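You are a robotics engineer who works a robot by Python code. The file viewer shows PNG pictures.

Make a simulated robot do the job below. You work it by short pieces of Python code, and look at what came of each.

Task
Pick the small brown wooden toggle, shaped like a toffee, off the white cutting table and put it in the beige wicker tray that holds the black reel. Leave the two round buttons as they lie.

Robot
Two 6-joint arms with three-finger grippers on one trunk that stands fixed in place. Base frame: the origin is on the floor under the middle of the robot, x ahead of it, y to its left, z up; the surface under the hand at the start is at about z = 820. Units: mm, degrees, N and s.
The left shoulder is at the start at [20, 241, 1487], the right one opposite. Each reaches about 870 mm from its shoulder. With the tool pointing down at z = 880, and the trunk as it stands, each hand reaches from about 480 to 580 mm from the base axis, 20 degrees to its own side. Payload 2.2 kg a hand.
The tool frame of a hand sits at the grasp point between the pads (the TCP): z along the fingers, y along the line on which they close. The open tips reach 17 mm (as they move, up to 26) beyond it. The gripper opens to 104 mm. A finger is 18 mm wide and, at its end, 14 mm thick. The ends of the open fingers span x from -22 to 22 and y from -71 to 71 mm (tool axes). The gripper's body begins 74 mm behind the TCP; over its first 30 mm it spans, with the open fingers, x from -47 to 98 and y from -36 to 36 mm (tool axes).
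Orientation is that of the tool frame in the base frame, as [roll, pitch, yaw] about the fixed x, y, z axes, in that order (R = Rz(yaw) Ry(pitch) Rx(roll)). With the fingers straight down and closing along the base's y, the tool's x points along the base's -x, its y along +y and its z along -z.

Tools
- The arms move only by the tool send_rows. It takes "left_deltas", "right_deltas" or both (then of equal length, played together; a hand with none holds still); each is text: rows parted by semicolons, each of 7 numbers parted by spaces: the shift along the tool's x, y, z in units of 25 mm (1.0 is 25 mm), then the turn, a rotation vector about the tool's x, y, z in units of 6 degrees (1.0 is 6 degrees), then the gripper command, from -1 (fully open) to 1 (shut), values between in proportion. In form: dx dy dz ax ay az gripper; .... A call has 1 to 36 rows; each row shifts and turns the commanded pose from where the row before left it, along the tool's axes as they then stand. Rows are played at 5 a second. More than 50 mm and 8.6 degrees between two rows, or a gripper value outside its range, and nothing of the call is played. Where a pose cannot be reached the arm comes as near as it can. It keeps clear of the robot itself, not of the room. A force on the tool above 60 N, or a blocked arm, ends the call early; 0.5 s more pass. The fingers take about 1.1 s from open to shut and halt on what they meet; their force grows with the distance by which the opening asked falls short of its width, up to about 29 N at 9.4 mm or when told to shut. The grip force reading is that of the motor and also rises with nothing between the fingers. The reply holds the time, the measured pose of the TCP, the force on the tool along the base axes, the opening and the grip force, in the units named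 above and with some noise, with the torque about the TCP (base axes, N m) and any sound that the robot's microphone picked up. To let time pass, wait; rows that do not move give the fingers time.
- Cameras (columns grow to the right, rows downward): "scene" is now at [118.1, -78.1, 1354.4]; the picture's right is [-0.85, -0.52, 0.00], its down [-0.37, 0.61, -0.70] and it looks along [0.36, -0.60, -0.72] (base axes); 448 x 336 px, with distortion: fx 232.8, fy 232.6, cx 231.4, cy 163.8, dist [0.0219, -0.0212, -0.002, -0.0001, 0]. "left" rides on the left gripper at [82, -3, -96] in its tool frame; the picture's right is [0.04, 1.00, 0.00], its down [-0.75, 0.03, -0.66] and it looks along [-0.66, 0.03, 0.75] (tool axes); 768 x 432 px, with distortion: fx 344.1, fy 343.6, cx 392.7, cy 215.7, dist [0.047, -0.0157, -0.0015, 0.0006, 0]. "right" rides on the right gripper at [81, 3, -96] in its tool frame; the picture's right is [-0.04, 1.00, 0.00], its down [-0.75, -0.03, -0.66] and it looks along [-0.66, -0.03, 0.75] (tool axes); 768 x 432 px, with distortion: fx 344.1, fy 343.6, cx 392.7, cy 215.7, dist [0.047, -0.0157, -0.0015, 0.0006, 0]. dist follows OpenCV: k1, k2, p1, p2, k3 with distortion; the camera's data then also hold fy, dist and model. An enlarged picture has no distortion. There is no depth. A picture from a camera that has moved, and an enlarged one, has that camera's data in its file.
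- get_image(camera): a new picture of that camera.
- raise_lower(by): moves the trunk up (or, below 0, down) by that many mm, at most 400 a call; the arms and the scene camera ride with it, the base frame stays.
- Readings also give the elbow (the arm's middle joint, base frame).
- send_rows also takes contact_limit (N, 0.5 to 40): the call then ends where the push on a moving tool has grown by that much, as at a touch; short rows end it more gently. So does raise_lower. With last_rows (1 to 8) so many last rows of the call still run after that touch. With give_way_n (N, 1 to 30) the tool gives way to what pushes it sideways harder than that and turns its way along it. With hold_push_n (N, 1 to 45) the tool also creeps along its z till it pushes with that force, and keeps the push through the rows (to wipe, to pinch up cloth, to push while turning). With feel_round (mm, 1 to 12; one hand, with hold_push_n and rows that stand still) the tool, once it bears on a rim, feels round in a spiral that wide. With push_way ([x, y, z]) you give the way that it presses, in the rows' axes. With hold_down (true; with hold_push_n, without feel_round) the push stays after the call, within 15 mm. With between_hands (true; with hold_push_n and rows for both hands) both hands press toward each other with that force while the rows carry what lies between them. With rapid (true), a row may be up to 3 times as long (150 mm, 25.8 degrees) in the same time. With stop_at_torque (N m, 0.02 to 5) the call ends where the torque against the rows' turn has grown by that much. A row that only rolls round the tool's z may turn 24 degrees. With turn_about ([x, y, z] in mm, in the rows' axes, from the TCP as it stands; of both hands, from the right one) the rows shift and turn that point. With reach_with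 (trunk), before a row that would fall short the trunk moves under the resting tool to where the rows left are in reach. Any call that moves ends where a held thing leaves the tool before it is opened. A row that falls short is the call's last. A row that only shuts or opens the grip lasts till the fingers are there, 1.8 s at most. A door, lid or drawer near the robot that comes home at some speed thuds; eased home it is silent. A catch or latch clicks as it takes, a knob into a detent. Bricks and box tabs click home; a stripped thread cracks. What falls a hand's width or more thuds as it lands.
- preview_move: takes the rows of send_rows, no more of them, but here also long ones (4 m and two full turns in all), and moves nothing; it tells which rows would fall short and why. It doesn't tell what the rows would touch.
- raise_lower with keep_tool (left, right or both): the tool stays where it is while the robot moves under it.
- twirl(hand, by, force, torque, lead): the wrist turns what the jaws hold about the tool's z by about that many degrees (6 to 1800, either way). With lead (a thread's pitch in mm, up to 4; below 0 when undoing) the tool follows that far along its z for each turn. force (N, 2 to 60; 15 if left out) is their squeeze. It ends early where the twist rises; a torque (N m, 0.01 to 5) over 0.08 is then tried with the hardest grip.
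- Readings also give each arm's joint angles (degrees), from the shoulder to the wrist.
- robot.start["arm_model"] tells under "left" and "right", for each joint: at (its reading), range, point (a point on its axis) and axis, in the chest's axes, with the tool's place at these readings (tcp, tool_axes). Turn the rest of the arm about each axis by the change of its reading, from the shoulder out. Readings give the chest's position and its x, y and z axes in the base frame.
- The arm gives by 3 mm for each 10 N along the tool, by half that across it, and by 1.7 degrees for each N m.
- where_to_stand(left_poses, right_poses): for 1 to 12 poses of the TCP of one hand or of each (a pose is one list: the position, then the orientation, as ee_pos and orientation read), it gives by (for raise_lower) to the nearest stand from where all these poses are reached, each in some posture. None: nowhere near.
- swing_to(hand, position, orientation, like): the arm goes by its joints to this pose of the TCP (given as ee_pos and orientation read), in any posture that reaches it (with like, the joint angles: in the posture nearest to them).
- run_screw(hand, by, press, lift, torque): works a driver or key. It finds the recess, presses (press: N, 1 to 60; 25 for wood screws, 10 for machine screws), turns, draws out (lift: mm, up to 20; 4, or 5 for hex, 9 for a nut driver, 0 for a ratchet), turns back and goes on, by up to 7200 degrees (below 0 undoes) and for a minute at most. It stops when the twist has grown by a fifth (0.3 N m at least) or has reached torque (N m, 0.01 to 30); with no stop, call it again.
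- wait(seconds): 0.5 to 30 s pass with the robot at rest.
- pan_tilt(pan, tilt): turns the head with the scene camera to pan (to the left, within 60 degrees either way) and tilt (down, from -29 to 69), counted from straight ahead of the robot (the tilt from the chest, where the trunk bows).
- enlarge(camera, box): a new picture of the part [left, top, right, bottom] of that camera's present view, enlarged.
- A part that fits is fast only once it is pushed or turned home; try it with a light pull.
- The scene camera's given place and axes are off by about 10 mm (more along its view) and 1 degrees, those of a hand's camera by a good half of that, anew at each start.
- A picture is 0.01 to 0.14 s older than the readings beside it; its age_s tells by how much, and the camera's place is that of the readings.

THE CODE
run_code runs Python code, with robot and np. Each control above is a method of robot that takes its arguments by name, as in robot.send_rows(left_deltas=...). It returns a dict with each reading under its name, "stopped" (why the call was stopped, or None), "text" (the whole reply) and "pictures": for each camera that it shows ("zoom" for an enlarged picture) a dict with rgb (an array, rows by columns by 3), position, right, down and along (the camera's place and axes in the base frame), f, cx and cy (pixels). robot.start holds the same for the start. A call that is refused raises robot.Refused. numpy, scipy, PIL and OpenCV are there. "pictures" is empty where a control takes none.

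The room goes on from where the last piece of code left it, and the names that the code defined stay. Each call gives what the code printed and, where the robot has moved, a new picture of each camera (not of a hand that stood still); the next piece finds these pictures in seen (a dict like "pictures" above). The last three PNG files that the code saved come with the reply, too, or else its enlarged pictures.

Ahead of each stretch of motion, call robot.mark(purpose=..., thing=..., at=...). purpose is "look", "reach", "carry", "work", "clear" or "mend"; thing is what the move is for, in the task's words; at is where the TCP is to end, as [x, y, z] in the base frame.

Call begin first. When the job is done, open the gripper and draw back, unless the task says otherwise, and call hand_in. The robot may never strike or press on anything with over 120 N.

Request:
begin()

```text
The code runs in /workdir/runs/start0.
clock: 0.0
left_ee_pos: [614.4, 240.4, 1066.4]
left_orientation: [-180.0, -0.1, -180.0]
left_wrist_force: [-0.8, -0.3, -1.2]
left_moment: [0.01, -0.02, 0.01]
left_finger_gap: 103.9
left_finger_force: 0.0
left_joint angles: [48.2, 0.0, 0.0, 46.9, 0.0, -95.0, 0.0]
left_elbow: [295.6, 242.0, 1282.3]
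right_ee_pos: [372.4, -416.4, 1144.3]
right_orientation: [179.9, 0.0, 179.9]
right_wrist_force: [0.1, 0.3, 0.4]
right_moment: [0.01, -0.02, -0.03]
right_finger_gap: 103.9
right_finger_force: 0.0
right_joint angles: [-47.7, 134.7, 0.0, 113.4, 106.2, -29.8, 34.6]
right_elbow: [218.7, -484.8, 1628.4]
trunk travel left (down, up): [-679.0, 62.0]
chest position: [1.5, 0.3, 1488.2]
chest axes: [[1.0, 0.0, -0.0014], [0.0, 1.0, 0.0001], [0.0014, -0.0001, 1.0]]
head pan, tilt: [-58.7, 45.7]
at 0 s; pictures: scene, right, left
```

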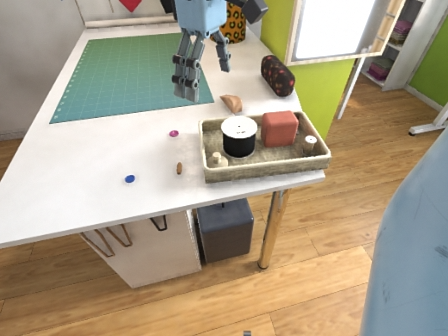

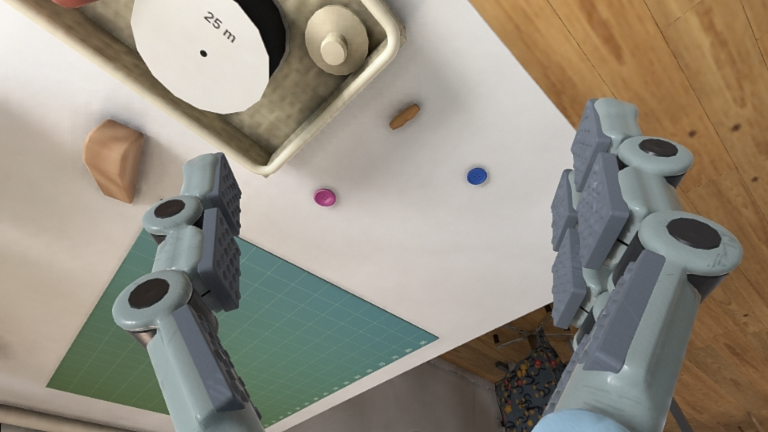

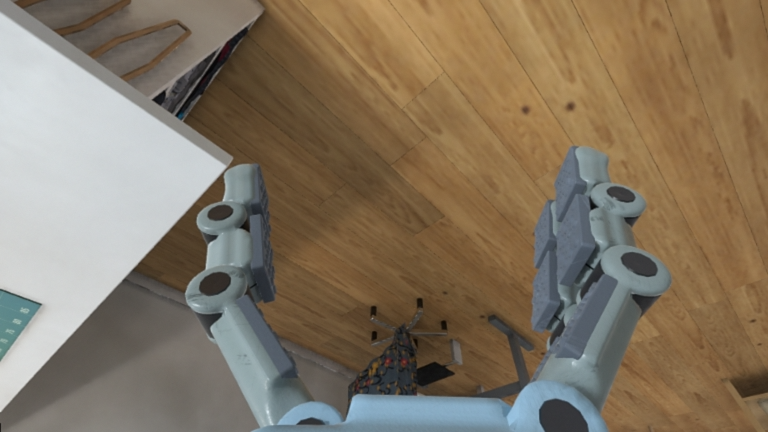

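```python
import cv2, json
from PIL import Image
S=robot.start
print(S.keys())
for k,v in S['pictures'].items():
    print(k,{a:(b if a!='rgb' else b.shape) for a,b in v.items()})
print(S['arm_model'])
z1=robot.enlarge(camera='scene',box=[110,95,340,200])
z2=robot.enlarge(camera='right',box=[365,85,445,145])
z3=robot.enlarge(camera='scene',box=[155,148,205,188])
for i,z in enumerate([z1,z2,z3]):
    p=z['pictures']['zoom']
    print({a:(b if a!='rgb' else b.shape) for a,b in p.items()})
    Image.fromarray(p['rgb']).save(f'z{i}.png')
```

```text
dict_keys(['stopped', 'text', 'clock', 'left_ee_pos', 'left_orientation', 'left_wrist_force', 'left_moment', 'left_finger_gap', 'left_finger_force', 'left_joint angles', 'left_elbow', 'right_ee_pos', 'right_orientation', 'right_wrist_force', 'right_moment', 'right_finger_gap', 'right_finger_force', 'right_joint angles', 'right_elbow', 'trunk travel left (down, up)', 'chest position', 'chest axes', 'head pan, tilt', 'pictures', 'arm_model'])
scene {'position': array([ 118.1,  -78.1, 1354.4]), 'right': array([-8.543e-01, -5.197e-01,  3.000e-04]), 'down': array([-0.3721,  0.6113, -0.6985]), 'along': array([ 0.3628, -0.5969, -0.7156]), 'f': 232.8, 'cx': 231.4, 'cy': 163.8, 'fy': 232.6, 'dist': array([ 0.0219, -0.0212, -0.002 , -0.0001,  0.    ]), 'model': 'radial', 'age_s': 0.117, 'rgb': (336, 448, 3)}
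right {'position': array([ 292. , -412.7, 1239.4]), 'right': array([ 4.030e-02,  9.992e-01, -3.000e-04]), 'down': array([ 0.754 , -0.0302,  0.6562]), 'along': array([ 0.6556, -0.0267, -0.7546]), 'f': 344.1, 'cx': 392.7, 'cy': 215.7, 'fy': 343.6, 'dist': array([ 0.047 , -0.0157, -0.0015,  0.0006,  0.    ]), 'model': 'radial', 'age_s': 0.116, 'rgb': (432, 768, 3)}
left {'position': array([ 533.6,  238.1, 1163. ]), 'right': array([-4.120e-02,  9.992e-01, -3.000e-04]), 'down': array([0.7536, 0.0312, 0.6566]), 'along': array([ 0.6561,  0.0268, -0.7543]), 'f': 344.1, 'cx': 392.7, 'cy': 215.7, 'fy': 343.6, 'dist': array([ 0.047 , -0.0157, -0.0015,  0.0006,  0.    ]), 'model': 'radial', 'age_s': 0.106, 'rgb': (432, 768, 3)}
{'left': {'at': [48.19, 0.0, 0.0, 46.9, 0.0, -95.03, 0.01], 'range': [[-66.0, 170.0], [-23.0, 147.0], [0.0, 0.0], [2.0, 144.0], [-164.0, 164.0], [-115.0, 115.0], [-172.0, 172.0]], 'point': [[19.4, 170.4, 0.2], [19.4, 241.3, 0.2], [96.1, 241.3, -68.4], [295.5, 241.3, -205.8], [399.2, 241.3, -227.0], [613.8, 241.3, -207.8], [613.9, 241.3, -262.8]], 'axis': [[0.0, -1.0, 0.0001], [0.6663, 0.0001, 0.7457], [0.0, 0.0, 0.0], [0.0, -1.0, 0.0001], [-0.996, 0.0, -0.0891], [0.0, -1.0, 0.0001], [-0.0014, 0.0001, 1.0]], 'slides': [False, False, False, False, False, False, False], 'tcp': [614.1, 241.3, -420.0], 'tool_axes': [[-1.0, -0.0001, -0.0014], [-0.0001, 1.0, -0.0001], [0.0014, -0.0001, -1.0]]}, 'right': {'at': [-47.72, 134.68, 0.0, 113.42, 106.24, -29.84, 34.6], 'range': [[-66.0, 170.0], [-23.0, 147.0], [0.0, 0.0], [2.0, 144.0], [-164.0, 164.0], [-115.0, 115.0], [-172.0, 172.0]], 'point': [[19.4, -170.1, 0.3], [19.4, -241.0, 0.3], [72.9, -314.2, 49.0], [218.3, -485.1, 140.2], [282.6, -476.3, 56.6], [371.1, -415.4, -130.1], [371.2, -415.4, -185.1]], 'axis': [[0.0, -1.0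, 0.0001], [-0.6731, 0.0001, 0.7396], [0.0, 0.0, 0.0], [0.5259, 0.7032, 0.4785], [0.4109, 0.2825, -0.8668], [0.5679, -0.8231, 0.001], [0.0015, -0.0001, -1.0]], 'slides': [False, False, False, False, False, False, False], 'tcp': [371.5, -415.4, -342.3], 'tool_axes': [[-1.0, -0.0001, -0.0015], [-0.0001, 1.0, -0.0001], [0.0015, -0.0001, -1.0]]}}
{'position': array([ 118.1,  -78.1, 1354.4]), 'right': array([-8.543e-01, -5.197e-01,  3.000e-04]), 'down': array([-0.3721,  0.6113, -0.6985]), 'along': array([ 0.3628, -0.5969, -0.7156]), 'f': 455.2, 'cx': 236.2, 'cy': 198.0, 'age_s': 0.117, 'rgb': (333, 448, 3)}
{'position': array([ 292. , -412.7, 1239.4]), 'right': array([ 4.030e-02,  9.992e-01, -3.000e-04]), 'down': array([ 0.754 , -0.0302,  0.6562]), 'along': array([ 0.6556, -0.0267, -0.7546]), 'f': 2527.0, 'cx': 293.9, 'cy': 953.0, 'age_s': 0.116, 'rgb': (435, 768, 3)}
{'position': array([ 118.1,  -78.1, 1354.4]), 'right': array([-8.543e-01, -5.197e-01,  3.000e-04]), 'down': array([-0.3721,  0.6113, -0.6985]), 'along': array([ 0.3628, -0.5969, -0.7156]), 'f': 1935.4, 'cx': 650.6, 'cy': 131.3, 'age_s': 0.117, 'rgb': (333, 448, 3)}
at 0 s; pictures: z0.png, z1.png, z2.png
```

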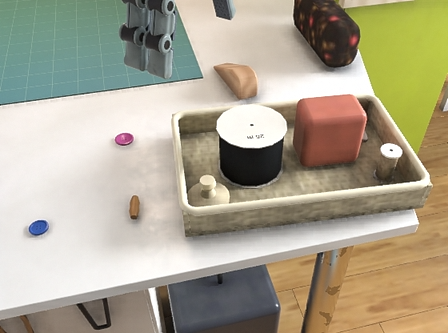

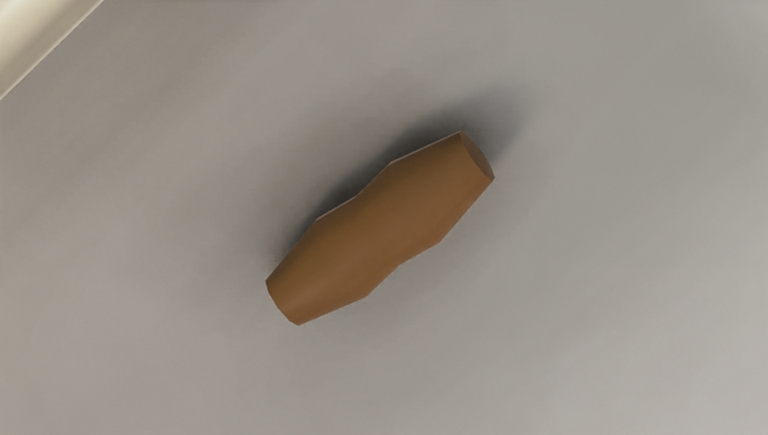

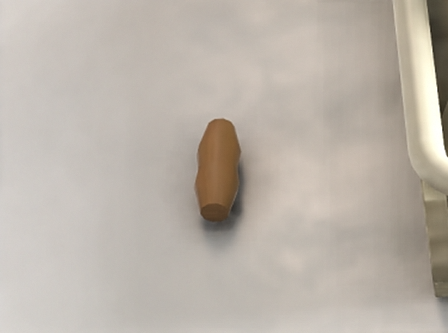

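```python
from scipy.spatial.transform import Rotation as Rot
np.set_printoptions(precision=1,suppress=True)
def ray(p,u,v):
    if 'dist' in p:
        K=np.array([[p['f'],0,p['cx']],[0,p.get('fy',p['f']),p['cy']],[0,0,1.]])
        x,y=cv2.undistortPoints(np.array([[[u,v]]],float),K,np.array(p['dist'],float))[0,0]
    else:
        x,y=(u-p['cx'])/p['f'],(v-p['cy'])/p['f']
    d=x*np.array(p['right'])+y*np.array(p['down'])+np.array(p['along'])
    return np.array(p['position'],float),d/np.linalg.norm(d)
def onz(p,u,v,z):
    o,d=ray(p,u,v); return o+d*(z-o[2])/d[2]
def tri(*rs):
    A=np.zeros((3,3));b=np.zeros(3)
    for o,d in rs:
        M=np.eye(3)-np.outer(d,d);A+=M;b+=M@o
    X=np.linalg.solve(A,b)
    return X,[round(float(np.linalg.norm(np.cross(X-o,d))),1) for o,d in rs]
def proj(p,X):
    d=np.array(X,float)-p['position']
    c=np.array([d@p['right'],d@p['down'],d@p['along']])
    if 'dist' in p:
        K=np.array([[p['f'],0,p['cx']],[0,p.get('fy',p['f']),p['cy']],[0,0,1.]])
        return cv2.projectPoints(c.reshape(1,3),np.zeros(3),np.zeros(3),K,np.array(p['dist'],float))[0][0,0]
    return np.array([p['cx']+p['f']*c[0]/c[2],p['cy']+p['f']*c[1]/c[2]])
sc=S['pictures']['scene'];rc=S['pictures']['right']
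Z1,Z2,Z3=[z['pictures']['zoom'] for z in (z1,z2,z3)]
print('toggle',tri(ray(Z2,379,229),ray(Z3,218,168)))
print('toggle near end',tri(ray(Z2,477,155),ray(Z3,214,212)))
print('pink',tri(ray(rc,325,197.5),ray(Z1,124,139)))
print('blue',tri(ray(rc,477,176),ray(Z1,38.5,227.5)))
print('reel top',tri(ray(rc,203.5,53),ray(Z1,252,124.5)))
print('knob top',tri(ray(rc,333,52),ray(Z1,207,180)))
print('mat corner',tri(ray(rc,439,338),ray(sc,49.5,123.5)))
print('tray far corner',tri(ray(rc,265,170),ray(Z1,176,115)))
for z in (820,826):
    print(z,onz(Z2,379,229,z),onz(Z3,218,168,z),onz(Z2,477,155,z),onz(Z2,282,303,z),onz(Z3,214,212,z),onz(Z3,220,123,z))
z4=robot.enlarge(camera='scene',box=[190,100,340,190])
z5=robot.enlarge(camera='right',box=[100,0,440,190])
Z4,Z5=[z['pictures']['zoom'] for z in (z4,z5)]
Image.fromarray(Z4['rgb']).resize((896,666),Image.LANCZOS).save('z4.png');Image.fromarray(Z5['rgb']).save('z5.png')
```

```text
toggle (array([ 483.6, -402.6,  851.8]), [10.0, 10.0])
toggle near end (array([ 472. , -386.5,  850.7]), [10.0, 10.0])
pink (array([ 607.8, -521.1,  847. ]), [11.3, 11.3])
blue (array([ 583.2, -302.1,  840.2]), [11.0, 11.0])
reel top (array([ 375.5, -559.4,  950.9]), [6.9, 6.9])
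knob top (array([ 393.5, -467.2,  902.1]), [9.0, 9.0])
mat corner (array([1047.8, -334.5,  829.9]), [13.8, 13.8])
tray far corner (array([ 518.8, -565.3,  906.1]), [11.4, 11.4])
820 [ 488.2 -405.8  820. ] [ 518.9 -422.1  820. ] [ 475.3 -388.6  820. ] [ 501.6 -423.4  820. ] [ 505.6 -404.   820. ] [ 533.9 -441.   820. ]
826 [ 485.4 -405.9  826. ] [ 514.4 -418.2  826. ] [ 472.7 -389.   826. ] [ 498.6 -423.3  826. ] [ 501.2 -400.3  826. ] [ 529.2 -436.9  826. ]
at 0 s; pictures: z4.png, z5.png
```

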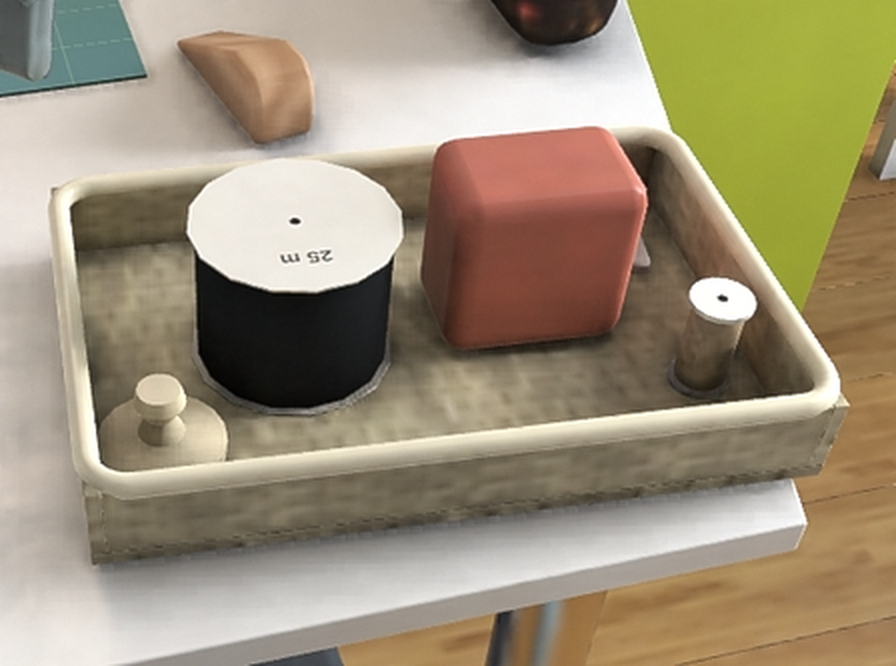

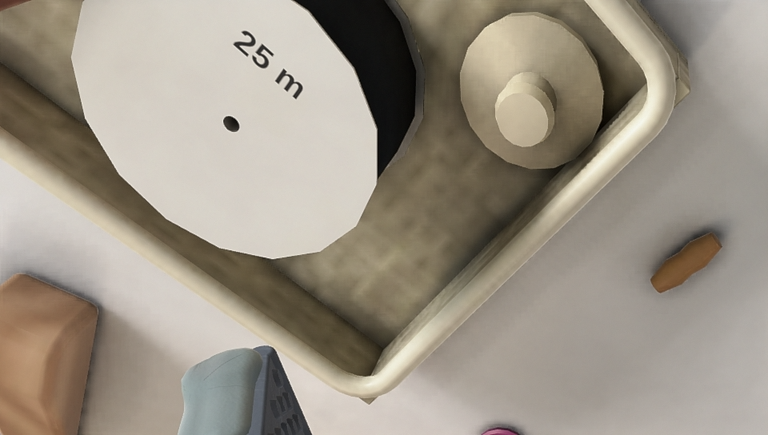

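```python
def zoom(cam,box,name=None,scale=1):
    p=robot.enlarge(camera=cam,box=box)['pictures']['zoom']
    if name:
        im=Image.fromarray(p['rgb'])
        if scale!=1: im=im.resize((im.width*scale,im.height*scale),Image.LANCZOS)
        im.save(name+'.png')
    return p
def pose(r,h='right'):
    return np.array(r[h+'_ee_pos'],float),Rot.from_euler('xyz',r[h+'_orientation'],degrees=True).as_matrix()
P0,R0=pose(S)
for q in ([9,-52,17],[-9,-52,17],[9,-66,17],[22,52,17],[4,52,17],[22,66,17],[-4,52,17],[-22,52,17],[0,0,0],[0,0,17]):
    print(q,proj(rc,P0+R0@np.array(q)))
ZA=zoom('right',[120,130,300,260],'a')
ZB=zoom('right',[500,80,720,260],'b')
ZC=zoom('scene',[150,10,270,110],'c',2)
for p in (ZA,ZB,ZC): print(p['f'],p['cx'],p['cy'],p['rgb'].shape)
```

```text
[9, -52, 17] [255.2 168.3]
[-9, -52, 17] [268.4 204.7]
[9, -66, 17] [218.6 169.2]
[22, 52, 17] [538.  127.4]
[4, 52, 17] [526.5 170.7]
[22, 66, 17] [579.4 125.5]
[-4, 52, 17] [522.  187.5]
[-22, 52, 17] [513.3 221. ]
[0, 0, 0] [391.5 211.1]
[0, 0, 17] [391.7 183.6]
1156.6 987.5 286.3 (435, 768, 3)
839.7 -132.9 327.3 (435, 768, 3)
782.9 295.6 512.7 (333, 448, 3)
at 0 s; pictures: a.png, b.png, c.png
```

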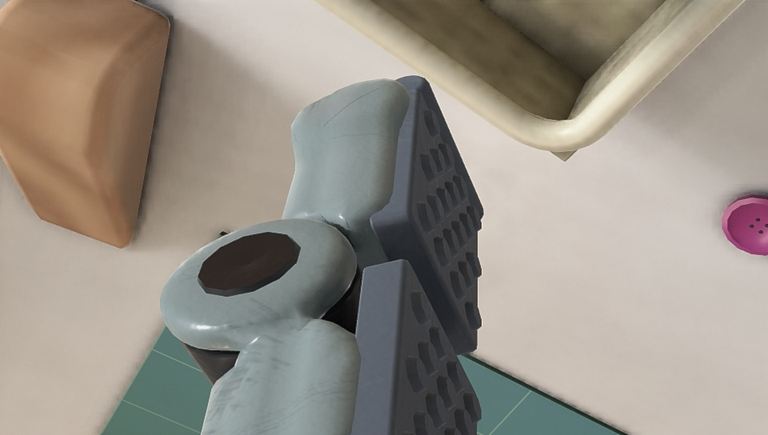

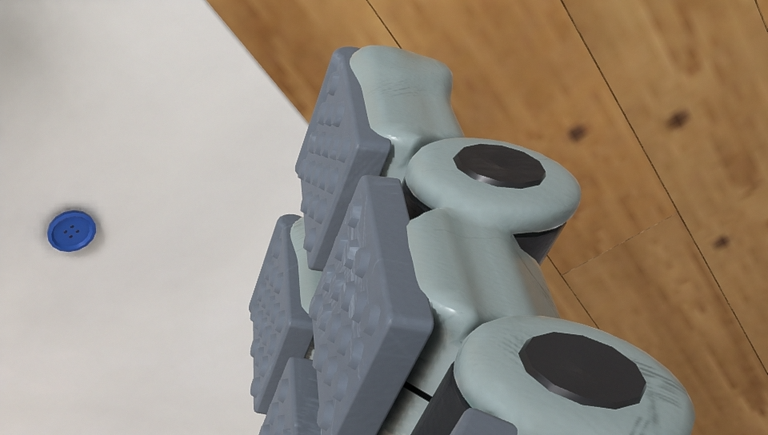

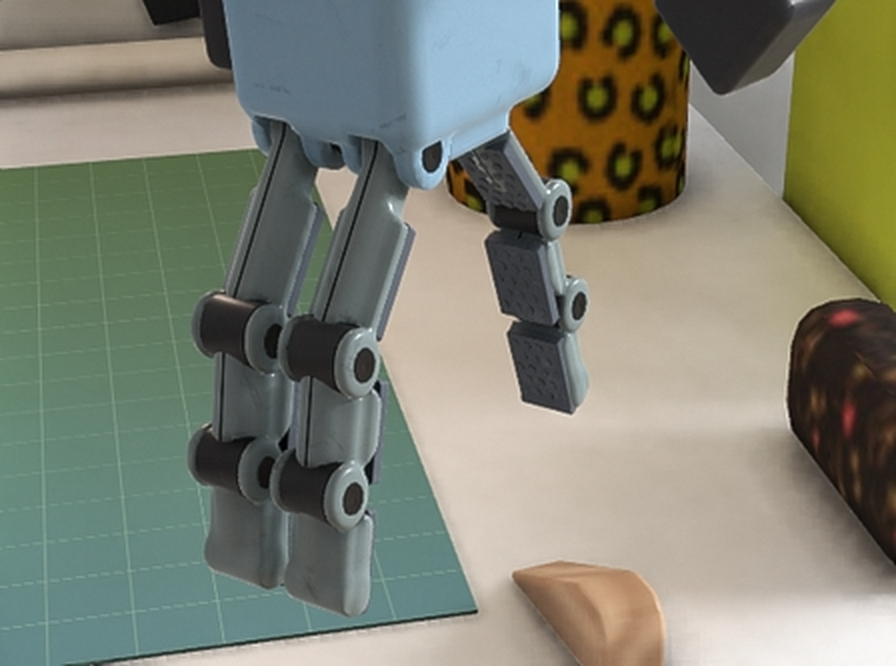

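```python
ZD=zoom('left',[170,140,350,270],'a')
ZE=zoom('left',[490,120,710,300],'b')
ZF=zoom('scene',[0,100,200,260],'c',2)
for q in ([9,-52,17],[-9,-52,17],[9,-66,17],[22,52,17],[22,66,17],[4,66,17],[-4,66,17],[-22,66,17]):
    print(q,2*proj(ZC,P0+R0@np.array(q)))
```

```text
[9, -52, 17] [569.4 472.4]
[-9, -52, 17] [520.7 458.3]
[9, -66, 17] [593.  454.7]
[22, 52, 17] [404.3 639.7]
[22, 66, 17] [372.6 664.4]
[4, 66, 17] [318.2 644.8]
[-4, 66, 17] [294.5 636.3]
[-22, 66, 17] [242.5 617.6]
at 0 s; pictures: a.png, b.png, c.png
```

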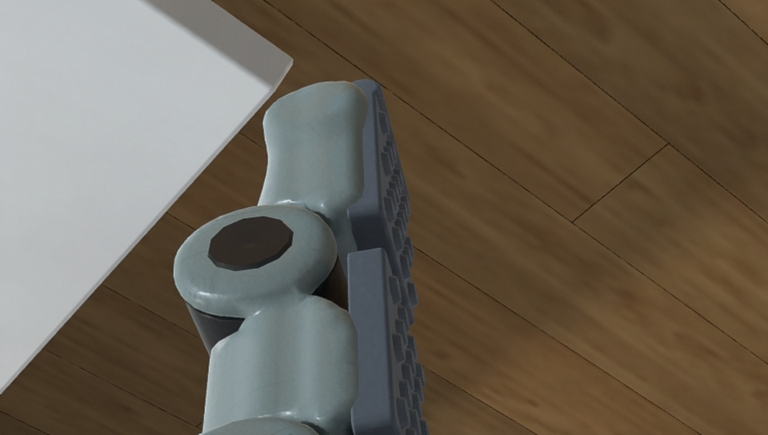

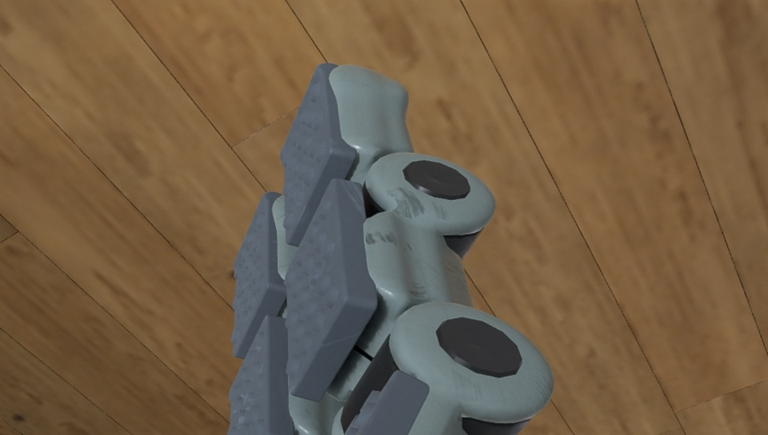

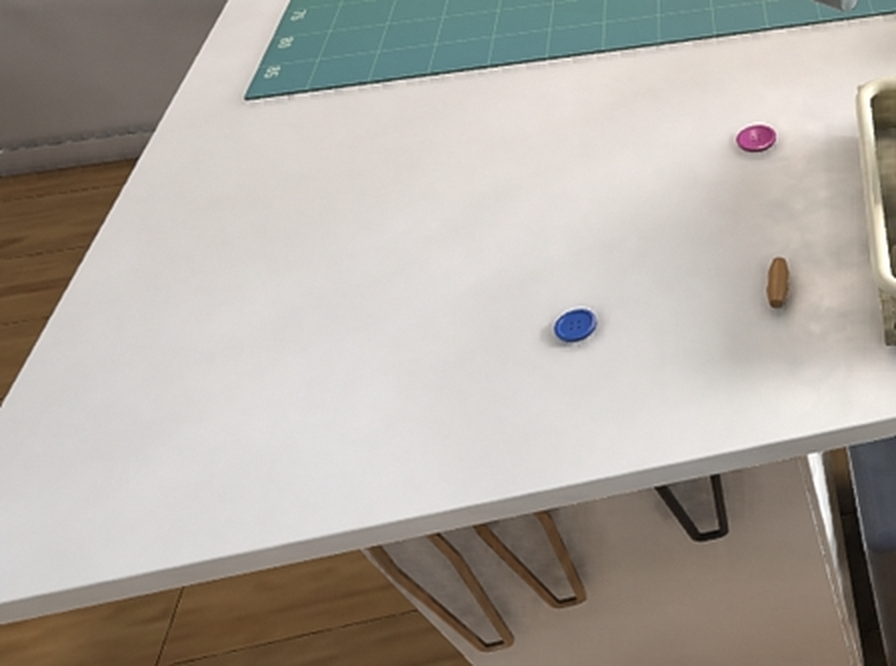

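```python
from scipy.optimize import least_squares
lc=S['pictures']['left']
PL,RL=pose(S,'left')
def corr(p,e):
    B=np.array([p['right'],p['down'],p['along']]).T
    U,_,Vt=np.linalg.svd(B);B=U@Vt
    q=dict(p);B2=B@Rot.from_rotvec(np.radians(e[3:])).as_matrix()
    q['position']=np.array(p['position'])+B@e[:3]
    q['right'],q['down'],q['along']=B2.T
    return q
# finger obs: cam, pic, (P,R), x, side, tip/base, u,v, sigma(px)
FO=[]
def fo(cam,p,PR,l,s):
    for x,side,t,u,v in l: FO.append((cam,p,PR,x,side,t,u,v,s))
fo('right',ZA,(P0,R0),[(9,-1,1,424,79),(-9,-1,1,483,213),(9,-1,0,412,225),(-9,-1,0,479,349)],6)
fo('right',ZB,(P0,R0),[(22,1,1,335,50),(4,1,1,296,170),(22,1,0,360,145),(4,1,0,309,267),(-4,1,1,280,217),(-22,1,1,249,308),(-4,1,0,293,320),(-22,1,0,254,411)],5)
fo('left',ZD,(PL,RL),[(9,-1,1,378,82),(-9,-1,1,408,195),(9,-1,0,383,213)],6)
fo('left',ZE,(PL,RL),[(22,1,1,320,66),(4,1,1,281,158),(22,1,0,331,150),(4,1,0,287,243),(-4,1,1,265,194),(-22,1,1,234,268),(-4,1,0,268,283),(-22,1,0,234,356)],5)
fo('scene',ZC,(P0,R0),[(9,-1,1,573/2,414/2),(-9,-1,1,523/2,402/2),(9,-1,0,559/2,337/2),(-9,-1,0,507/2,326/2)],2)
OB={ # name: list (cam,pic,u,v,sigma)
 'tog':[('right',Z2,379,229,4),('scene',Z3,218,168,4)],
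 'togN':[('right',Z2,477,155,4),('scene',Z3,214,212,4)],
 'pink':[('right',rc,325,197.5,.7),('scene',ZF,756/2,138/2,1)],
 'blue':[('right',rc,477,176,.7),('scene',ZF,575.5/2,325/2,1)],
 'reel':[('right',Z5,231,123.5,1),('scene',Z4,294.5/2,221/2,1)],
 'knob':[('right',Z5,523,119,1.5),('scene',Z4,159/2,389/2,1)],
 'mat1':[('right',rc,439,338,1),('scene',ZF,245/2,98/2,1.5),('left',lc,43,305,1)],
 'mat2':[('right',rc,47,386,1.5),('scene',sc,88.5,39.5,1.5)],
}
ZP={'pink':(3,1.5),'blue':(3,1.5),'mat1':(2,1.5),'tog':(6,1.5),'togN':(6,1.5)}
del OB['mat2']
def solve(OB,ZP,FO,zsig=10,verbose=True):
    names=list(OB)
    X0=np.concatenate([np.zeros(18),[52,17,-8,0,820]]+[tri(*[ray(p,u,v) for c,p,u,v,s in OB[n]])[0] for n in names])
    ci={'scene':0,'right':6,'left':12}
    def res(X):
        E={c:X[i:i+6] for c,i in ci.items()}
        hg,zt,zb,dw,tz=X[18:23]
        r=[E['scene']/np.array([10,10,20,1,1,1]),E['right']/np.array([6,6,14,.7,.7,.7]),E['left']/np.array([6,6,14,.7,.7,.7]),[(hg-52.3)/.7,(zt-17)/1,(zb+8)/10,dw/1,(tz-820)/zsig]]
        for c,p,(P,R),x,side,t,u,v,s in FO:
            cen=0 if side<0 else 13*np.sign(x)
            xx=x+dw*np.sign(x-cen)
            r.append((proj(corr(p,E[c]),P+R@np.array([xx,side*hg,zt if t else zb]))-[u,v])/s)
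        for i,n in enumerate(names):
            Q=X[23+3*i:26+3*i]
            for c,p,u,v,s in OB[n]: r.append((proj(corr(p,E[c]),Q)-[u,v])/s)
            if n in ZP: r.append([(Q[2]-tz-ZP[n][0])/ZP[n][1]])
        return np.concatenate(r)
    o=least_squares(res,X0)
    X=o.x;sd=np.sqrt(np.diag(np.linalg.inv(o.jac.T@o.jac)))
    E={c:X[i:i+6] for c,i in ci.items()}
    pts={n:X[23+3*i:26+3*i] for i,n in enumerate(names)}
    if verbose:
        print('cost',2*o.cost,len(o.fun)-len(X));print(E);print(X[18:23],sd[18:23])
        for i,n in enumerate(names):print(n,pts[n],sd[23+3*i:26+3*i])
        print(o.fun)
    return E,pts,X[22]
E,pts,tz=solve(OB,ZP,FO)
```

```text
cost 468.5607470017987 68
{'scene': array([ 2. , 11.4, 28.3,  0.4, -0.5,  1.2]), 'right': array([-0.6, -2.6, 18.6, -2.4, -0.7,  0.6]), 'left': array([-4.9, -8.2,  1.7, -2. , -0.8, -0.5])}
[ 53.8  16.6  -1.1  -0.7 825.3] [0.5 1.  1.1 0.2 5.1]
tog [ 506.3 -411.5  831.4] [2.8 2.5 5.2]
togN [ 494.1 -394.9  831.1] [2.7 2.4 5.2]
pink [ 633.  -534.8  828.1] [4.3 4.3 5.4]
blue [ 604.6 -311.4  828.2] [4.  2.9 5.3]
reel [ 397.8 -580.2  913.4] [1.9 3.7 5. ]
knob [ 414.3 -477.6  875.6] [1.9 2.3 4.7]
mat1 [1077.5 -350.2  827.9] [8.8 5.4 5.2]
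[ 0.2  1.1  1.4  0.4 -0.5  1.2 -0.1 -0.4  1.3 -3.5 -0.9  0.9 -0.8 -1.4
  0.1 -2.9 -1.1 -0.7  2.2 -0.4  0.7 -0.7  0.5  4.9  2.6  4.5  1.6 -4.4
 -2.8 -3.9 -1.6 -3.9  1.7 -3.8  1.1  4.  -2.   4.  -1.7 -4.3  3.  -3.8
  2.   2.4 -0.7  3.  -1.5  3.6  1.8  3.4  1.6 -5.5 -3.2 -3.2  1.1 -3.2
  0.5  3.8 -1.1  3.2 -1.3 -3.8  2.1 -3.6  1.   2.4 -0.4  2.1 -1.2 -2.
 -1.9 -1.5 -1.8  1.   2.1  1.7  2.1 -0.1 -0.1 -0.2 -0.   0.   0.  -0.1
 -0.1 -0.2 -0.1  0.2  0.1  0.3 -0.2 -0.1  0.  -0.2 -0.2 -0.3 -0.1  0.2
  0.2  1.   0.   0.   0.   0.1  0.  -0.8 -0.8 -0.7  0.2  0.   0.   0.4]
at 0 s; pictures: none, as the robot has not moved
```

```python
def solve(OB,ZP,FO,zsig=10,verbose=True,fw=1.0,showres=False):
    names=list(OB)
    X0=np.concatenate([np.zeros(18),[52,17,-8,0,820,54,13]]+[tri(*[ray(p,u,v) for c,p,u,v,s in OB[n]])[0] for n in names])
    ci={'scene':0,'right':6,'left':12}
    def res(X):
        E={c:X[i:i+6] for c,i in ci.items()}
        hg,zt,zb,dw,tz,hb,fc=X[18:25]
        r=[E['scene']/np.array([10,10,20,1,1,1]),E['right']/np.array([6,6,14,.7,.7,.7]),E['left']/np.array([6,6,14,.7,.7,.7]),[(hg-52.3)/1.5,(zt-17)/1.5,(zb+8)/10,dw/1,(tz-820)/zsig,(hb-54)/5,(fc-13)/1]]
        for c,p,(P,R),x,side,t,u,v,s in FO:
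            cen=0 if side<0 else 13*np.sign(x)
            xx=x+dw*np.sign(x-cen)+(fc-13)*np.sign(cen)
            r.append(fw*(proj(corr(p,E[c]),P+R@np.array([xx,side*(hg if t else hb),zt if t else zb]))-[u,v])/s)
        for i,n in enumerate(names):
            Q=X[25+3*i:28+3*i]
            for c,p,u,v,s in OB[n]: r.append((proj(corr(p,E[c]),Q)-[u,v])/s)
            if n in ZP: r.append([(Q[2]-tz-ZP[n][0])/ZP[n][1]])
        return np.concatenate(r)
    o=least_squares(res,X0)
    X=o.x;sd=np.sqrt(np.diag(np.linalg.inv(o.jac.T@o.jac)))
    E={c:X[i:i+6] for c,i in ci.items()}
    pts={n:X[25+3*i:28+3*i] for i,n in enumerate(names)}
    if verbose:
        print('cost',2*o.cost,len(o.fun)-len(X));print(E);print(X[18:25],sd[18:25])
        for i,n in enumerate(names):print(n,pts[n],sd[25+3*i:28+3*i])
        if showres: print(o.fun)
    return E,pts,X[22]
E,pts,tz=solve(OB,ZP,FO,showres=True)
def C(p,cam): return corr(p,E[cam])
zc=tz+6
a=onz(C(Z2,'right'),477,155,zc);b=onz(C(Z2,'right'),282,303,zc)
print('ends',a,b,np.linalg.norm(a-b),np.degrees(np.arctan2(*(b-a)[1::-1])))
w1=onz(C(Z2,'right'),391,163,zc);w2=onz(C(Z2,'right'),441,241,zc);print('width',np.linalg.norm(w1-w2))
s4=C(Z4,'scene')
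print('tray bottom corners',onz(s4,93/2,563/2,tz),onz(s4,820/2,472/2,tz))
for h in (40,45,50,55):
    print(h,[onz(s4,u/2,v/2,tz+h) for u,v in [(83,486),(850,403),(50,188)]],onz(C(Z5,'right'),371,404,tz+h))
```

```text
cost 35.76482111977185 68
{'scene': array([-0.7,  2.6, 17.6, -0.8,  0. ,  0.4]), 'right': array([-2.3,  2. , 18.8, -0.9,  0. ,  0.6]), 'left': array([-5.3, -2.8,  1.2, -0.3, -0.7, -0.1])}
[ 56.6  16.6  -5.5  -0.7 818.5  50.   12.3] [1.1 1.4 1.5 0.2 5.1 1.  0.3]
tog [ 501.5 -407.8  824.9] [2.8 2.4 5.2]
togN [ 489.3 -391.1  824.8] [2.7 2.3 5.2]
pink [ 626.8 -530.   821.3] [4.1 4.  5.4]
blue [ 599.5 -305.9  821.4] [3.9 2.8 5.3]
reel [ 394.7 -579.1  910.4] [2.  3.6 5.1]
knob [ 409.8 -475.5  872.3] [2.1 2.2 4.7]
mat1 [1058.3 -340.7  820. ] [8.2 5.  5.2]
[-0.1  0.3  0.9 -0.8  0.   0.4 -0.4  0.3  1.3 -1.3  0.   0.9 -0.9 -0.5
  0.1 -0.4 -1.1 -0.2  2.9 -0.3  0.2 -0.7 -0.2 -0.8 -0.7  0.5  0.1  0.1
 -0.3 -0.  -1.4 -0.1  0.9 -0.   0.1 -0.1 -0.4 -0.1 -0.1  0.3  0.7 -0.2
  0.1 -0.  -0.5 -0.5  0.5  0.3  0.5  0.4  0.2  0.3  0.4 -0.3 -0.7 -0.2
 -0.2 -0.  -0.7  0.   0.2 -0.   0.5 -0.1 -0.1  0.1 -0.7 -0.   0.5 -0.
  0.4 -0.4 -1.3  0.4 -1.5 -0.2  1.3  0.7  1.  -0.2  0.  -0.2  0.5  0.3
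 -0.1  0.  -0.1  0.3  0.2  0.2  0.1  0.3 -0.2 -0.1  0.1  0.1  0.2  0.
 -0.1 -0.  -0.1 -0.2 -0.  -0.1 -0.1 -0.3 -0.1  0.4  0.2  0.2 -0.1 -0.1
  0.1 -0.3]
ends [ 489.4 -391.   824.5] [ 514.6 -424.8  824.5] 42.19051753771061 -53.33945971667117
width 16.587341965212357
tray bottom corners [ 403.7 -404.9  818.5] [ 122.2 -641.   818.5]
40 [array([ 412.7, -415.4,  858.5]), array([ 122.3, -651.6,  858.5]), array([ 563.8, -593.6,  858.5])] [ 561.1 -588.4  858.5]
45 [array([ 409.7, -411.9,  863.5]), array([ 122.3, -645.8,  863.5]), array([ 559.2, -588.4,  863.5])] [ 557.7 -586.1  863.5]
50 [array([ 406.7, -408.5,  868.5]), array([ 122.3, -639.9,  868.5]), array([ 554.7, -583.1,  868.5])] [ 554.2 -583.7  868.5]
55 [array([ 403.7, -405.1,  873.5]), array([ 122.3, -634. ,  873.5]), array([ 550.1, -577.8,  873.5])] [ 550.7 -581.4  873.5]
at 0 s; pictures: none, as the robot has not moved
```

```python
O=np.array([404,-405.]);U=np.array([-.766,-.643]);V=np.array([.643,-.766])
def uv(X): return np.array([(X[:2]-O)@U,(X[:2]-O)@V])
fl=tz+5
for n,(u,v) in dict(boxL=(450,350),boxR=(618,336),boxLB=(422,285),spool=(697,378),reelF=(295,413),reelR=(392,360),reelL=(193,355)).items():
    X=onz(s4,u/2,v/2,fl);print(n,X,uv(X))
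for h in (90,100,110): print(h,uv(onz(s4,462/2,203/2,tz+h)),uv(onz(s4,640/2,186/2,tz+h)))
def Rdown(yaw_y): # tool y heading in the base frame
    a=np.radians(yaw_y);y=np.array([np.cos(a),np.sin(a),0]);z=np.array([0,0,-1.]);return np.array([np.cross(y,z),y,z]).T
def eul(R): return list(Rot.from_matrix(R).as_euler('xyz',degrees=True))
Rg=Rdown(36.7);print(eul(Rg))
pl=O+225*U+62*V
poses=[[502,-408,845]+eul(Rg),[502,-408,960]+eul(Rg),[pl[0],pl[1],980]+eul(Rg),[pl[0],pl[1],850]+eul(Rg)]
print(robot.where_to_stand(right_poses=[[float(x) for x in p] for p in poses])['text'])
def rows_from(P,R,seq):
    out=[]
    for Q,Rq,g in seq:
        d=R.T@(np.array(Q)-P)/25;a=np.degrees(Rot.from_matrix(R.T@Rq).as_rotvec())/6
        out.append(' '.join(f'{x:.4f}' for x in [*d,*a,g]));P,R=np.array(Q,float),Rq
    return '; '.join(out)
def line(P,R,Q,Rq,n,g0,g1=None,ease=True):
    if g1 is None:g1=g0
    rv=Rot.from_matrix(R.T@Rq).as_rotvec();seq=[]
    for i in range(1,n+1):
        t=i/n;s=(t*t*(3-2*t)*.6+.4*t) if ease else t
        seq.append((P+(np.array(Q)-P)*s,R@Rot.from_rotvec(rv*s).as_matrix(),g0+(g1-g0)*t))
    return seq
A=np.array([502,-408,930.])
seq=line(P0,R0,A,Rg,10,-1,0)+line(A,Rg,[502,-408,845],Rg,4,0)
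print(robot.preview_move(right_deltas=rows_from(P0,R0,seq))['text'])
```

```text
boxL [ 319.7 -622.8  823.5] [204.6 112.6]
boxR [ 245.2 -680.3  823.5] [298.7 108.8]
boxLB [ 357.  -664.4  823.5] [202.8 168.5]
spool [ 197.1 -670.1  823.5] [329.  70.]
reelF [ 368.4 -537.5  823.5] [112.5  78.6]
reelR [ 343.3 -599.5  823.5] [171.6 109.9]
reelL [ 438.  -547.8  823.5] [ 65.7 131.3]
90 [206.7 130.6] [301.2 129.8]
100 [202.2 117.8] [294.4 117. ]
110 [197.6 104.9] [287.7 104.1]
[np.float64(180.0), np.float64(0.0), np.float64(126.7)]
by: None
right hand would fall short: row 4, 5, 6, 7, 8, 9, 10, 11, 12, 13, 14 (row 4: joint 2 at its end (1 is at the shoulder); short by 18.0 mm and 4.0 degrees; the last pose is in reach with the trunk moved by -100.0 mm; with reach_with the robot looks for a place from which the rows are in reach)
at 0 s; pictures: scene
```

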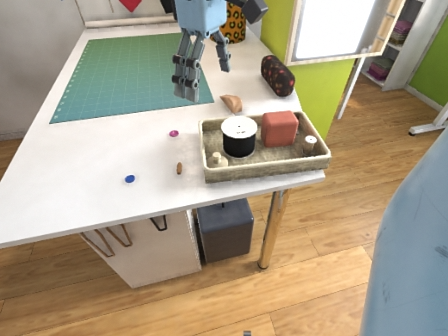

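```python
AM=S['arm_model']['right']
at=np.array(AM['at']);rng=np.array(AM['range']);JP=np.array(AM['point']);JA=np.array(AM['axis'])
CP=np.array(S['chest position']);CA=np.array(S['chest axes']).T
idx=[0,1,3,4,5,6]
def fk(q,dz=0,CP=CP,CA=CA,full=False):
    R=np.eye(3);t=np.zeros(3);js=[]
    for i in range(7):
        js.append(CP+[0,0,dz]+CA@(R@JP[i]+t))
        if i==2: continue
        Ri=Rot.from_rotvec(JA[i]/np.linalg.norm(JA[i])*np.radians(q[i]-at[i])).as_matrix()
        t=t+R@(JP[i]-Ri@JP[i]);R=R@Ri
    P=CP+[0,0,dz]+CA@(R@np.array(AM['tcp'])+t);Rt=CA@R@np.array(AM['tool_axes']).T
    return (P,Rt,js) if full else (P,Rt)
def ik(P,R,q0,dz=0,**k):
    def f(x):
        q=np.zeros(7);q[idx]=x;p,r=fk(q,dz,**k)
        return np.r_[p-P,5*np.degrees(Rot.from_matrix(R.T@r).as_rotvec())]
    x0=np.clip(np.array(q0)[idx],rng[idx,0]+.01,rng[idx,1]-.01)
    o=least_squares(f,x0,bounds=(rng[idx,0],rng[idx,1]),max_nfev=60)
    q=np.zeros(7);q[idx]=o.x;return q,np.linalg.norm(o.fun)
def allik(P,R,dz=0,n=25):
    rs=np.random.RandomState(0);out=[]
    for i in range(n):
        q,e=ik(np.array(P,float),R,rs.uniform(rng[:,0],rng[:,1]),dz)
        if e<1 and not any(np.abs(q-o).max()<3 for o in out): out.append(q)
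    return out
print(fk(at)[0])
print('start',allik(P0,R0))
for dz in (-60,-120,-200):
    for p in poses:
        print(dz,np.array(p[:3]),allik(p[:3],Rg,dz,14))
for p in poses: print(robot.where_to_stand(right_poses=[[float(x) for x in p]])['text'])
```

```text
[ 372.5 -415.1 1145.3]
start [array([   6.8,   45.7,    0. ,  113.2, -129.7,  112.4, -162.1]), array([ -47.8,  134.4,    0. ,  113.2,  -73.7,   29.9, -145.7]), array([   6.8,   45.7,    0. ,  113.2,   50.3, -112.4,   17.9]), array([-47.8, 134.4,   0. , 113.2, 106.3, -29.9,  34.3])]
-60 [ 502 -408  845] [array([ 29.1,  16.7,   0. ,  46.6,  14.9, -77.2,  41.6])]
-60 [ 502 -408  960] [array([  25.8,   20.8,    0. ,   71.9, -161.1,   98.7, -133.1]), array([ 25.8,  20.8,   0. ,  71.9,  18.9, -98.7,  46.9])]
-60 [ 271.5 -597.2  980. ] []
-60 [ 271.5 -597.2  850. ] [array([ -12.2,   49.5,    0. ,   72.3, -126. ,   66.7, -141.3]), array([-12.3,  49.5,   0. ,  72.2,  54. , -66.6,  38.7])]
-120 [ 502 -408  845] [array([  26. ,   18.8,    0. ,   62.1, -163.1,   89.4, -135.4]), array([ 26. ,  18.8,   0. ,  62.1,  16.9, -89.4,  44.6])]
-120 [ 502 -408  960] [array([  27.5,   22.9,    0. ,   79.7, -158.7,  107.9, -130.9]), array([  27.5,   22.9,    0. ,   79.7,   21.3, -107.9,   49.1])]
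-120 [ 271.5 -597.2  980. ] []
-120 [ 271.5 -597.2  850. ] [array([ -20.4,   60.8,    0. ,   83.7, -116.9,   66.5, -132.7]), array([-20.4,  60.8,   0. ,  83.7,  63.1, -66.5,  47.3])]
-200 [ 502 -408  845] [array([  26.3,   21.7,    0. ,   75.5, -160.1,  102.6, -132.1]), array([  26.3,   21.7,    0. ,   75.5,   19.9, -102.6,   47.8])]
-200 [ 502 -408  960] []
-200 [ 271.5 -597.2  980. ] []
-200 [ 271.5 -597.2  850. ] []
by: -500.0
by: -100.0
by: 0.0
by: -100.0
at 0 s; pictures: scene
```

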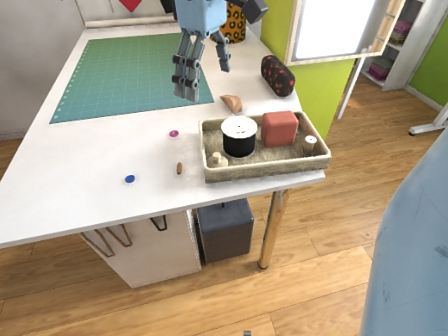

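```python
def W(u,v,z): 
    p=O+u*U+v*V;return np.array([p[0],p[1],z])
qg=np.array([26,20,0,60,19,-90,45.])
keys=[np.array([502,-408,843.]),np.array([502,-408,950.]),W(60,50,955),W(150,48,950),W(210,55,925),W(210,55,848)]
for dz in (0,-20,-40,-60,-80,-100):
    print('dz',dz);q=qg
    for k in keys:
        q,e=ik(k,Rg,q,dz);print('  ',k,q,round(e,1))
def wts(ks): return robot.where_to_stand(right_poses=[[float(x) for x in list(k)+eul(Rg)] for k in ks])['text']
print('all',wts(keys))
for k in keys: print(k,wts([k]))
```

```text
dz 0
   [ 502. -408.  843.] [ 42.7  14.5   0.   10.5  13.  -54.3  35.7] 5.1
   [ 502. -408.  950.] [ 26.4  18.3   0.   58.9  16.4 -86.6  43.9] 0.0
   [ 390.2 -481.9  955. ] [  5.5  34.2   0.   79.8  34.1 -87.   47.6] 0.0
   [ 320.  -538.2  950. ] [ -8.   46.6   0.   83.5  47.5 -77.5  48.5] 0.0
   [ 278.5 -582.2  925. ] [-13.5  50.6   0.   77.4  53.7 -68.6  42.9] 0.0
   [ 278.5 -582.2  848. ] [ -3.7  39.8   0.   58.7  45.8 -62.9  31.4] 0.0
dz -20
   [ 502. -408.  843.] [ 35.9  15.2   0.   27.1  13.6 -64.6  38.3] 0.0
   [ 502. -408.  950.] [ 25.9  19.    0.   63.2  17.1 -90.3  44.8] 0.0
   [ 390.2 -481.9  955. ] [  5.1  36.    0.   83.2  35.8 -89.5  49.3] 0.0
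   [ 320.  -538.2  950. ] [ -9.4  49.6   0.   86.9  50.  -78.6  50.9] 0.0
   [ 278.5 -582.2  925. ] [-15.9  54.1   0.   81.2  56.5 -69.   45.7] 0.0
   [ 278.5 -582.2  848. ] [ -6.5  42.3   0.   64.3  47.5 -65.   34.6] 0.0
dz -40
   [ 502. -408.  843.] [ 31.7  15.9   0.   38.3  14.2 -71.5  40.2] 0.0
   [ 502. -408.  950.] [ 25.7  19.8   0.   67.   17.8 -93.8  45.7] 0.0
   [ 390.2 -481.9  955. ] [  4.8  37.8   0.   86.4  37.7 -91.9  51.1] 0.0
   [ 320.  -538.2  950. ] [-10.7  52.9   0.   90.1  52.9 -79.3  53.4] 0.0
   [ 278.5 -582.2  925. ] [-18.5  58.    0.   84.7  59.6 -68.7  48.5] 0.0
   [ 278.5 -582.2  848. ] [ -9.1  44.9   0.   69.3  49.4 -66.7  37.5] 0.0
dz -60
   [ 502. -408.  843.] [ 29.3  16.6   0.   46.   14.8 -76.7  41.5] 0.0
   [ 502. -408.  950.] [ 25.7  20.5   0.   70.4  18.5 -97.1  46.5] 0.0
   [ 390.2 -481.9  955. ] [  4.7  39.7   0.   89.3  39.7 -94.1  52.9] 0.0
   [ 320.  -538.2  950. ] [-12.1  56.5   0.   93.   56.  -79.5  55.8] 0.0
   [ 278.5 -582.2  925. ] [-21.3  62.6   0.   88.   63.3 -67.7  51.4] 0.0
   [ 278.5 -582.2  848. ] [-11.5  47.9   0.   73.8  51.6 -67.9  40.4] 0.0
dz -80
   [ 502. -408.  843.] [ 27.8  17.3   0.   52.1  15.5 -81.2  42.6] 0.0
   [ 502. -408.  950.] [  25.9   21.2    0.    73.4   19.3 -100.3   47.3] 0.0
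   [ 390.2 -481.9  955. ] [  4.8  41.7   0.   92.   41.8 -96.2  54.6] 0.0
   [ 320.  -538.2  950. ] [-13.6  60.5   0.   95.7  59.4 -79.2  58.3] 0.0
   [ 278.5 -582.2  925. ] [-24.8  68.    0.   91.   67.6 -65.5  54.3] 0.0
   [ 278.5 -582.2  848. ] [-13.9  51.1   0.   78.   54.1 -68.7  43.3] 0.0
dz -100
   [ 502. -408.  843.] [ 26.7  18.1   0.   57.2  16.1 -85.3  43.6] 0.0
   [ 502. -408.  950.] [  26.4   21.9    0.    76.2   20.1 -103.4   48. ] 0.0
   [ 390.2 -481.9  955. ] [  5.   43.7   0.   94.4  44.1 -98.2  56.4] 0.0
   [ 320.  -538.2  950. ] [-15.3  65.    0.   98.2  63.2 -78.2  60.9] 0.0
   [ 278.5 -582.2  925. ] [-29.8  75.3   0.   93.7  73.3 -61.1  57.4] 0.0
   [ 278.5 -582.2  848. ] [-16.3  54.6   0.   81.7  56.9 -69.   46.1] 0.0
all by: -100.0
[ 502. -408.  843.] by: -500.0
[ 502. -408.  950.] by: -100.0
[ 390.2 -481.9  955. ] by: -100.0
[ 320.  -538.2  950. ] by: 0.0
[ 278.5 -582.2  925. ] by: -100.0
[ 278.5 -582.2  848. ] by: -100.0
at 0 s; pictures: scene
```

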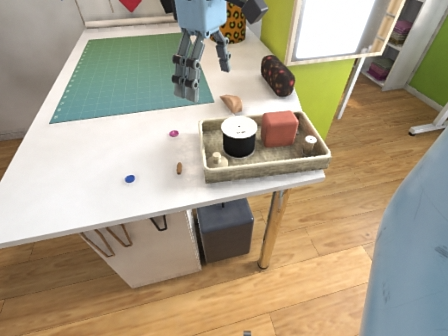

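```python
robot.mark(purpose='reach',thing='small brown wooden toggle',at=[502,-408,846])
r1=robot.raise_lower(by=-70)
print(r1['text'])
CP1=np.array(r1['chest position']);CA1=np.array(r1['chest axes']).T
q1=np.array(r1['right_joint angles'])
q=qg
for k in keys:
    q,e=ik(k,Rg,q,0,CP=CP1,CA=CA1);print('  ',k,q,round(e,1))
qh,e=ik(np.array([502,-408,965.]),Rg,qg,0,CP=CP1,CA=CA1)
for t in np.linspace(0,1,11):
    p,R=fk(q1+(qh-q1)*t,0,CP1,CA1);print(p,np.round(R[:,2],2).tolist())
```

```text
clock: 1.4
left_ee_pos: [613.6, 240.5, 996.0]
left_orientation: [-180.0, -0.1, -180.0]
left_wrist_force: [-0.6, 0.0, -0.8]
left_moment: [0.02, 0.0, -0.02]
left_finger_gap: 103.9
left_finger_force: 0.0
left_joint angles: [48.2, 0.0, 0.0, 47.2, 0.0, -95.2, 0.0]
left_elbow: [297.5, 241.3, 1212.0]
right_ee_pos: [370.9, -415.7, 1073.7]
right_orientation: [179.9, 0.0, 179.9]
right_wrist_force: [0.2, 0.0, 0.1]
right_moment: [0.02, -0.02, -0.02]
right_finger_gap: 103.9
right_finger_force: 0.0
right_joint angles: [-47.4, 134.5, 0.0, 113.6, 105.9, -29.9, 34.9]
right_elbow: [218.5, -484.5, 1554.8]
trunk travel left (down, up): [-609.0, 132.0]
chest position: [0.1, -0.0, 1417.9]
chest axes: [[1.0, 0.0, -0.0039], [0.0, 1.0, 0.0001], [0.0039, -0.0001, 1.0]]
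head pan, tilt: [-58.7, 45.7]
   [ 502. -408.  843.] [ 28.9  16.9   0.   48.8  15.  -78.9  42. ] 0.0
   [ 502. -408.  950.] [ 26.2  20.7   0.   71.6  18.8 -98.7  46.8] 0.0
   [ 390.2 -481.9  955. ] [  5.2  40.5   0.   90.5  40.5 -95.3  53.6] 0.0
   [ 320.  -538.2  950. ] [-12.3  58.1   0.   94.2  57.4 -79.8  57. ] 0.0
   [ 278.5 -582.2  925. ] [-22.4  64.9   0.   89.4  65.1 -67.2  52.7] 0.0
   [ 278.5 -582.2  848. ] [-12.3  49.3   0.   75.9  52.7 -68.6  41.8] 0.0
[ 370.8 -415.1 1075.5] [0.0, 0.0, -1.0]
[ 396.  -472.2 1099.4] [0.11, -0.04, -0.99]
[ 408.4 -527.6 1114.5] [0.2, -0.09, -0.98]
[ 411.  -575.9 1117.2] [0.25, -0.15, -0.96]
[ 408.4 -612.1 1105.8] [0.28, -0.19, -0.94]
[ 406.  -631.2 1081.5] [0.27, -0.21, -0.94]
[ 408.9 -629.5 1048.1] [0.24, -0.21, -0.95]
[ 420.6 -605.  1012.2] [0.2, -0.18, -0.96]
[ 441.8 -558.   981.6] [0.14, -0.13, -0.98]
[ 470.5 -490.8  963.9] [0.07, -0.06, -1.0]
[ 502. -408.  965.] [-0.0, -0.0, -1.0]
at 1 s; pictures: scene, right, left
```

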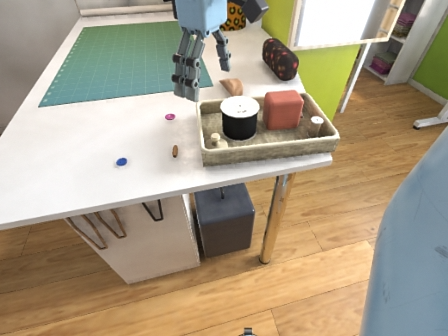

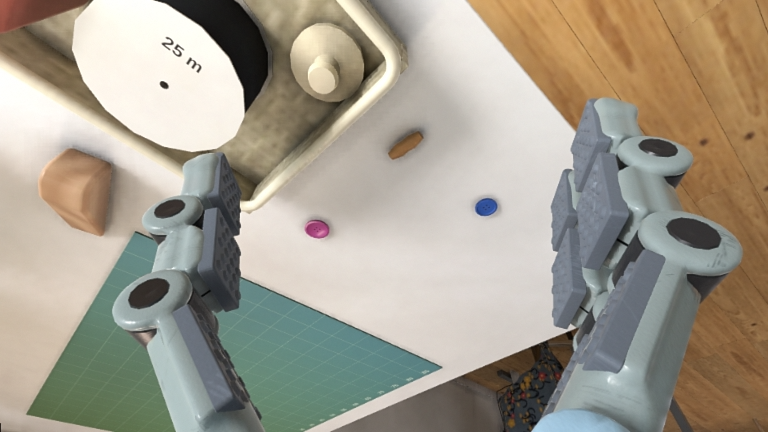

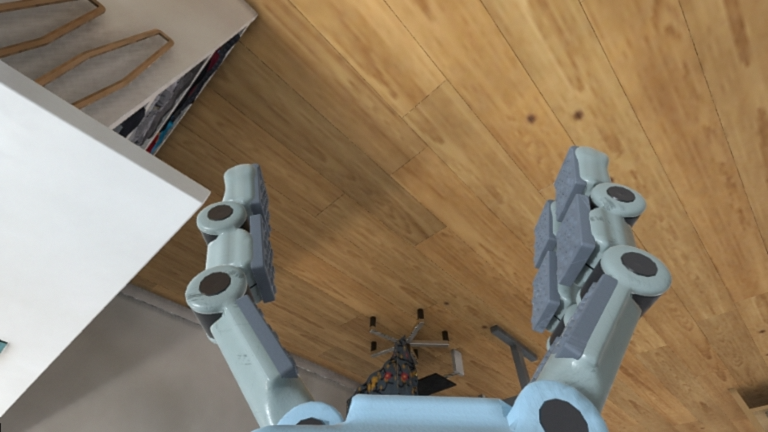

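```python
rc1=seen['right'];sc1=seen['scene']
T1=zoom('right',[366,115,446,175],'a')
G1=zoom('scene',[190,80,345,175],'b',2)
try:
    r2=robot.swing_to(hand='right',position=[502,-408,985],orientation=[float(x) for x in eul(Rg)],like=[float(x) for x in qh])
    print(r2['text'])
except robot.Refused as ex:
    print('refused',ex)
```

```text
clock: 5.4
left_ee_pos: [613.8, 240.7, 995.7]
left_orientation: [-180.0, -0.1, -180.0]
left_wrist_force: [0.6, 0.4, 0.0]
left_moment: [0.03, 0.01, -0.02]
left_finger_gap: 103.9
left_finger_force: 0.0
left_joint angles: [48.2, 0.0, 0.0, 47.3, 0.0, -95.2, 0.0]
left_elbow: [293.2, 241.3, 1212.1]
right_ee_pos: [502.0, -407.8, 983.8]
right_orientation: [-180.0, 0.1, 126.8]
right_wrist_force: [-0.5, -0.3, -0.7]
right_moment: [0.02, 0.01, 0.0]
right_finger_gap: 103.9
right_finger_force: 0.0
right_joint angles: [26.7, 22.0, 0.0, 77.0, 20.2, -104.4, 48.1]
right_elbow: [190.1, -372.1, 1144.8]
trunk travel left (down, up): [-609.0, 132.0]
chest position: [0.6, -0.0, 1417.4]
chest axes: [[1.0, 0.0, -0.0043], [0.0, 1.0, 0.0], [0.0043, 0.0, 1.0]]
head pan, tilt: [-58.7, 45.7]
at 5 s; pictures: scene, right, a.png, b.png
```

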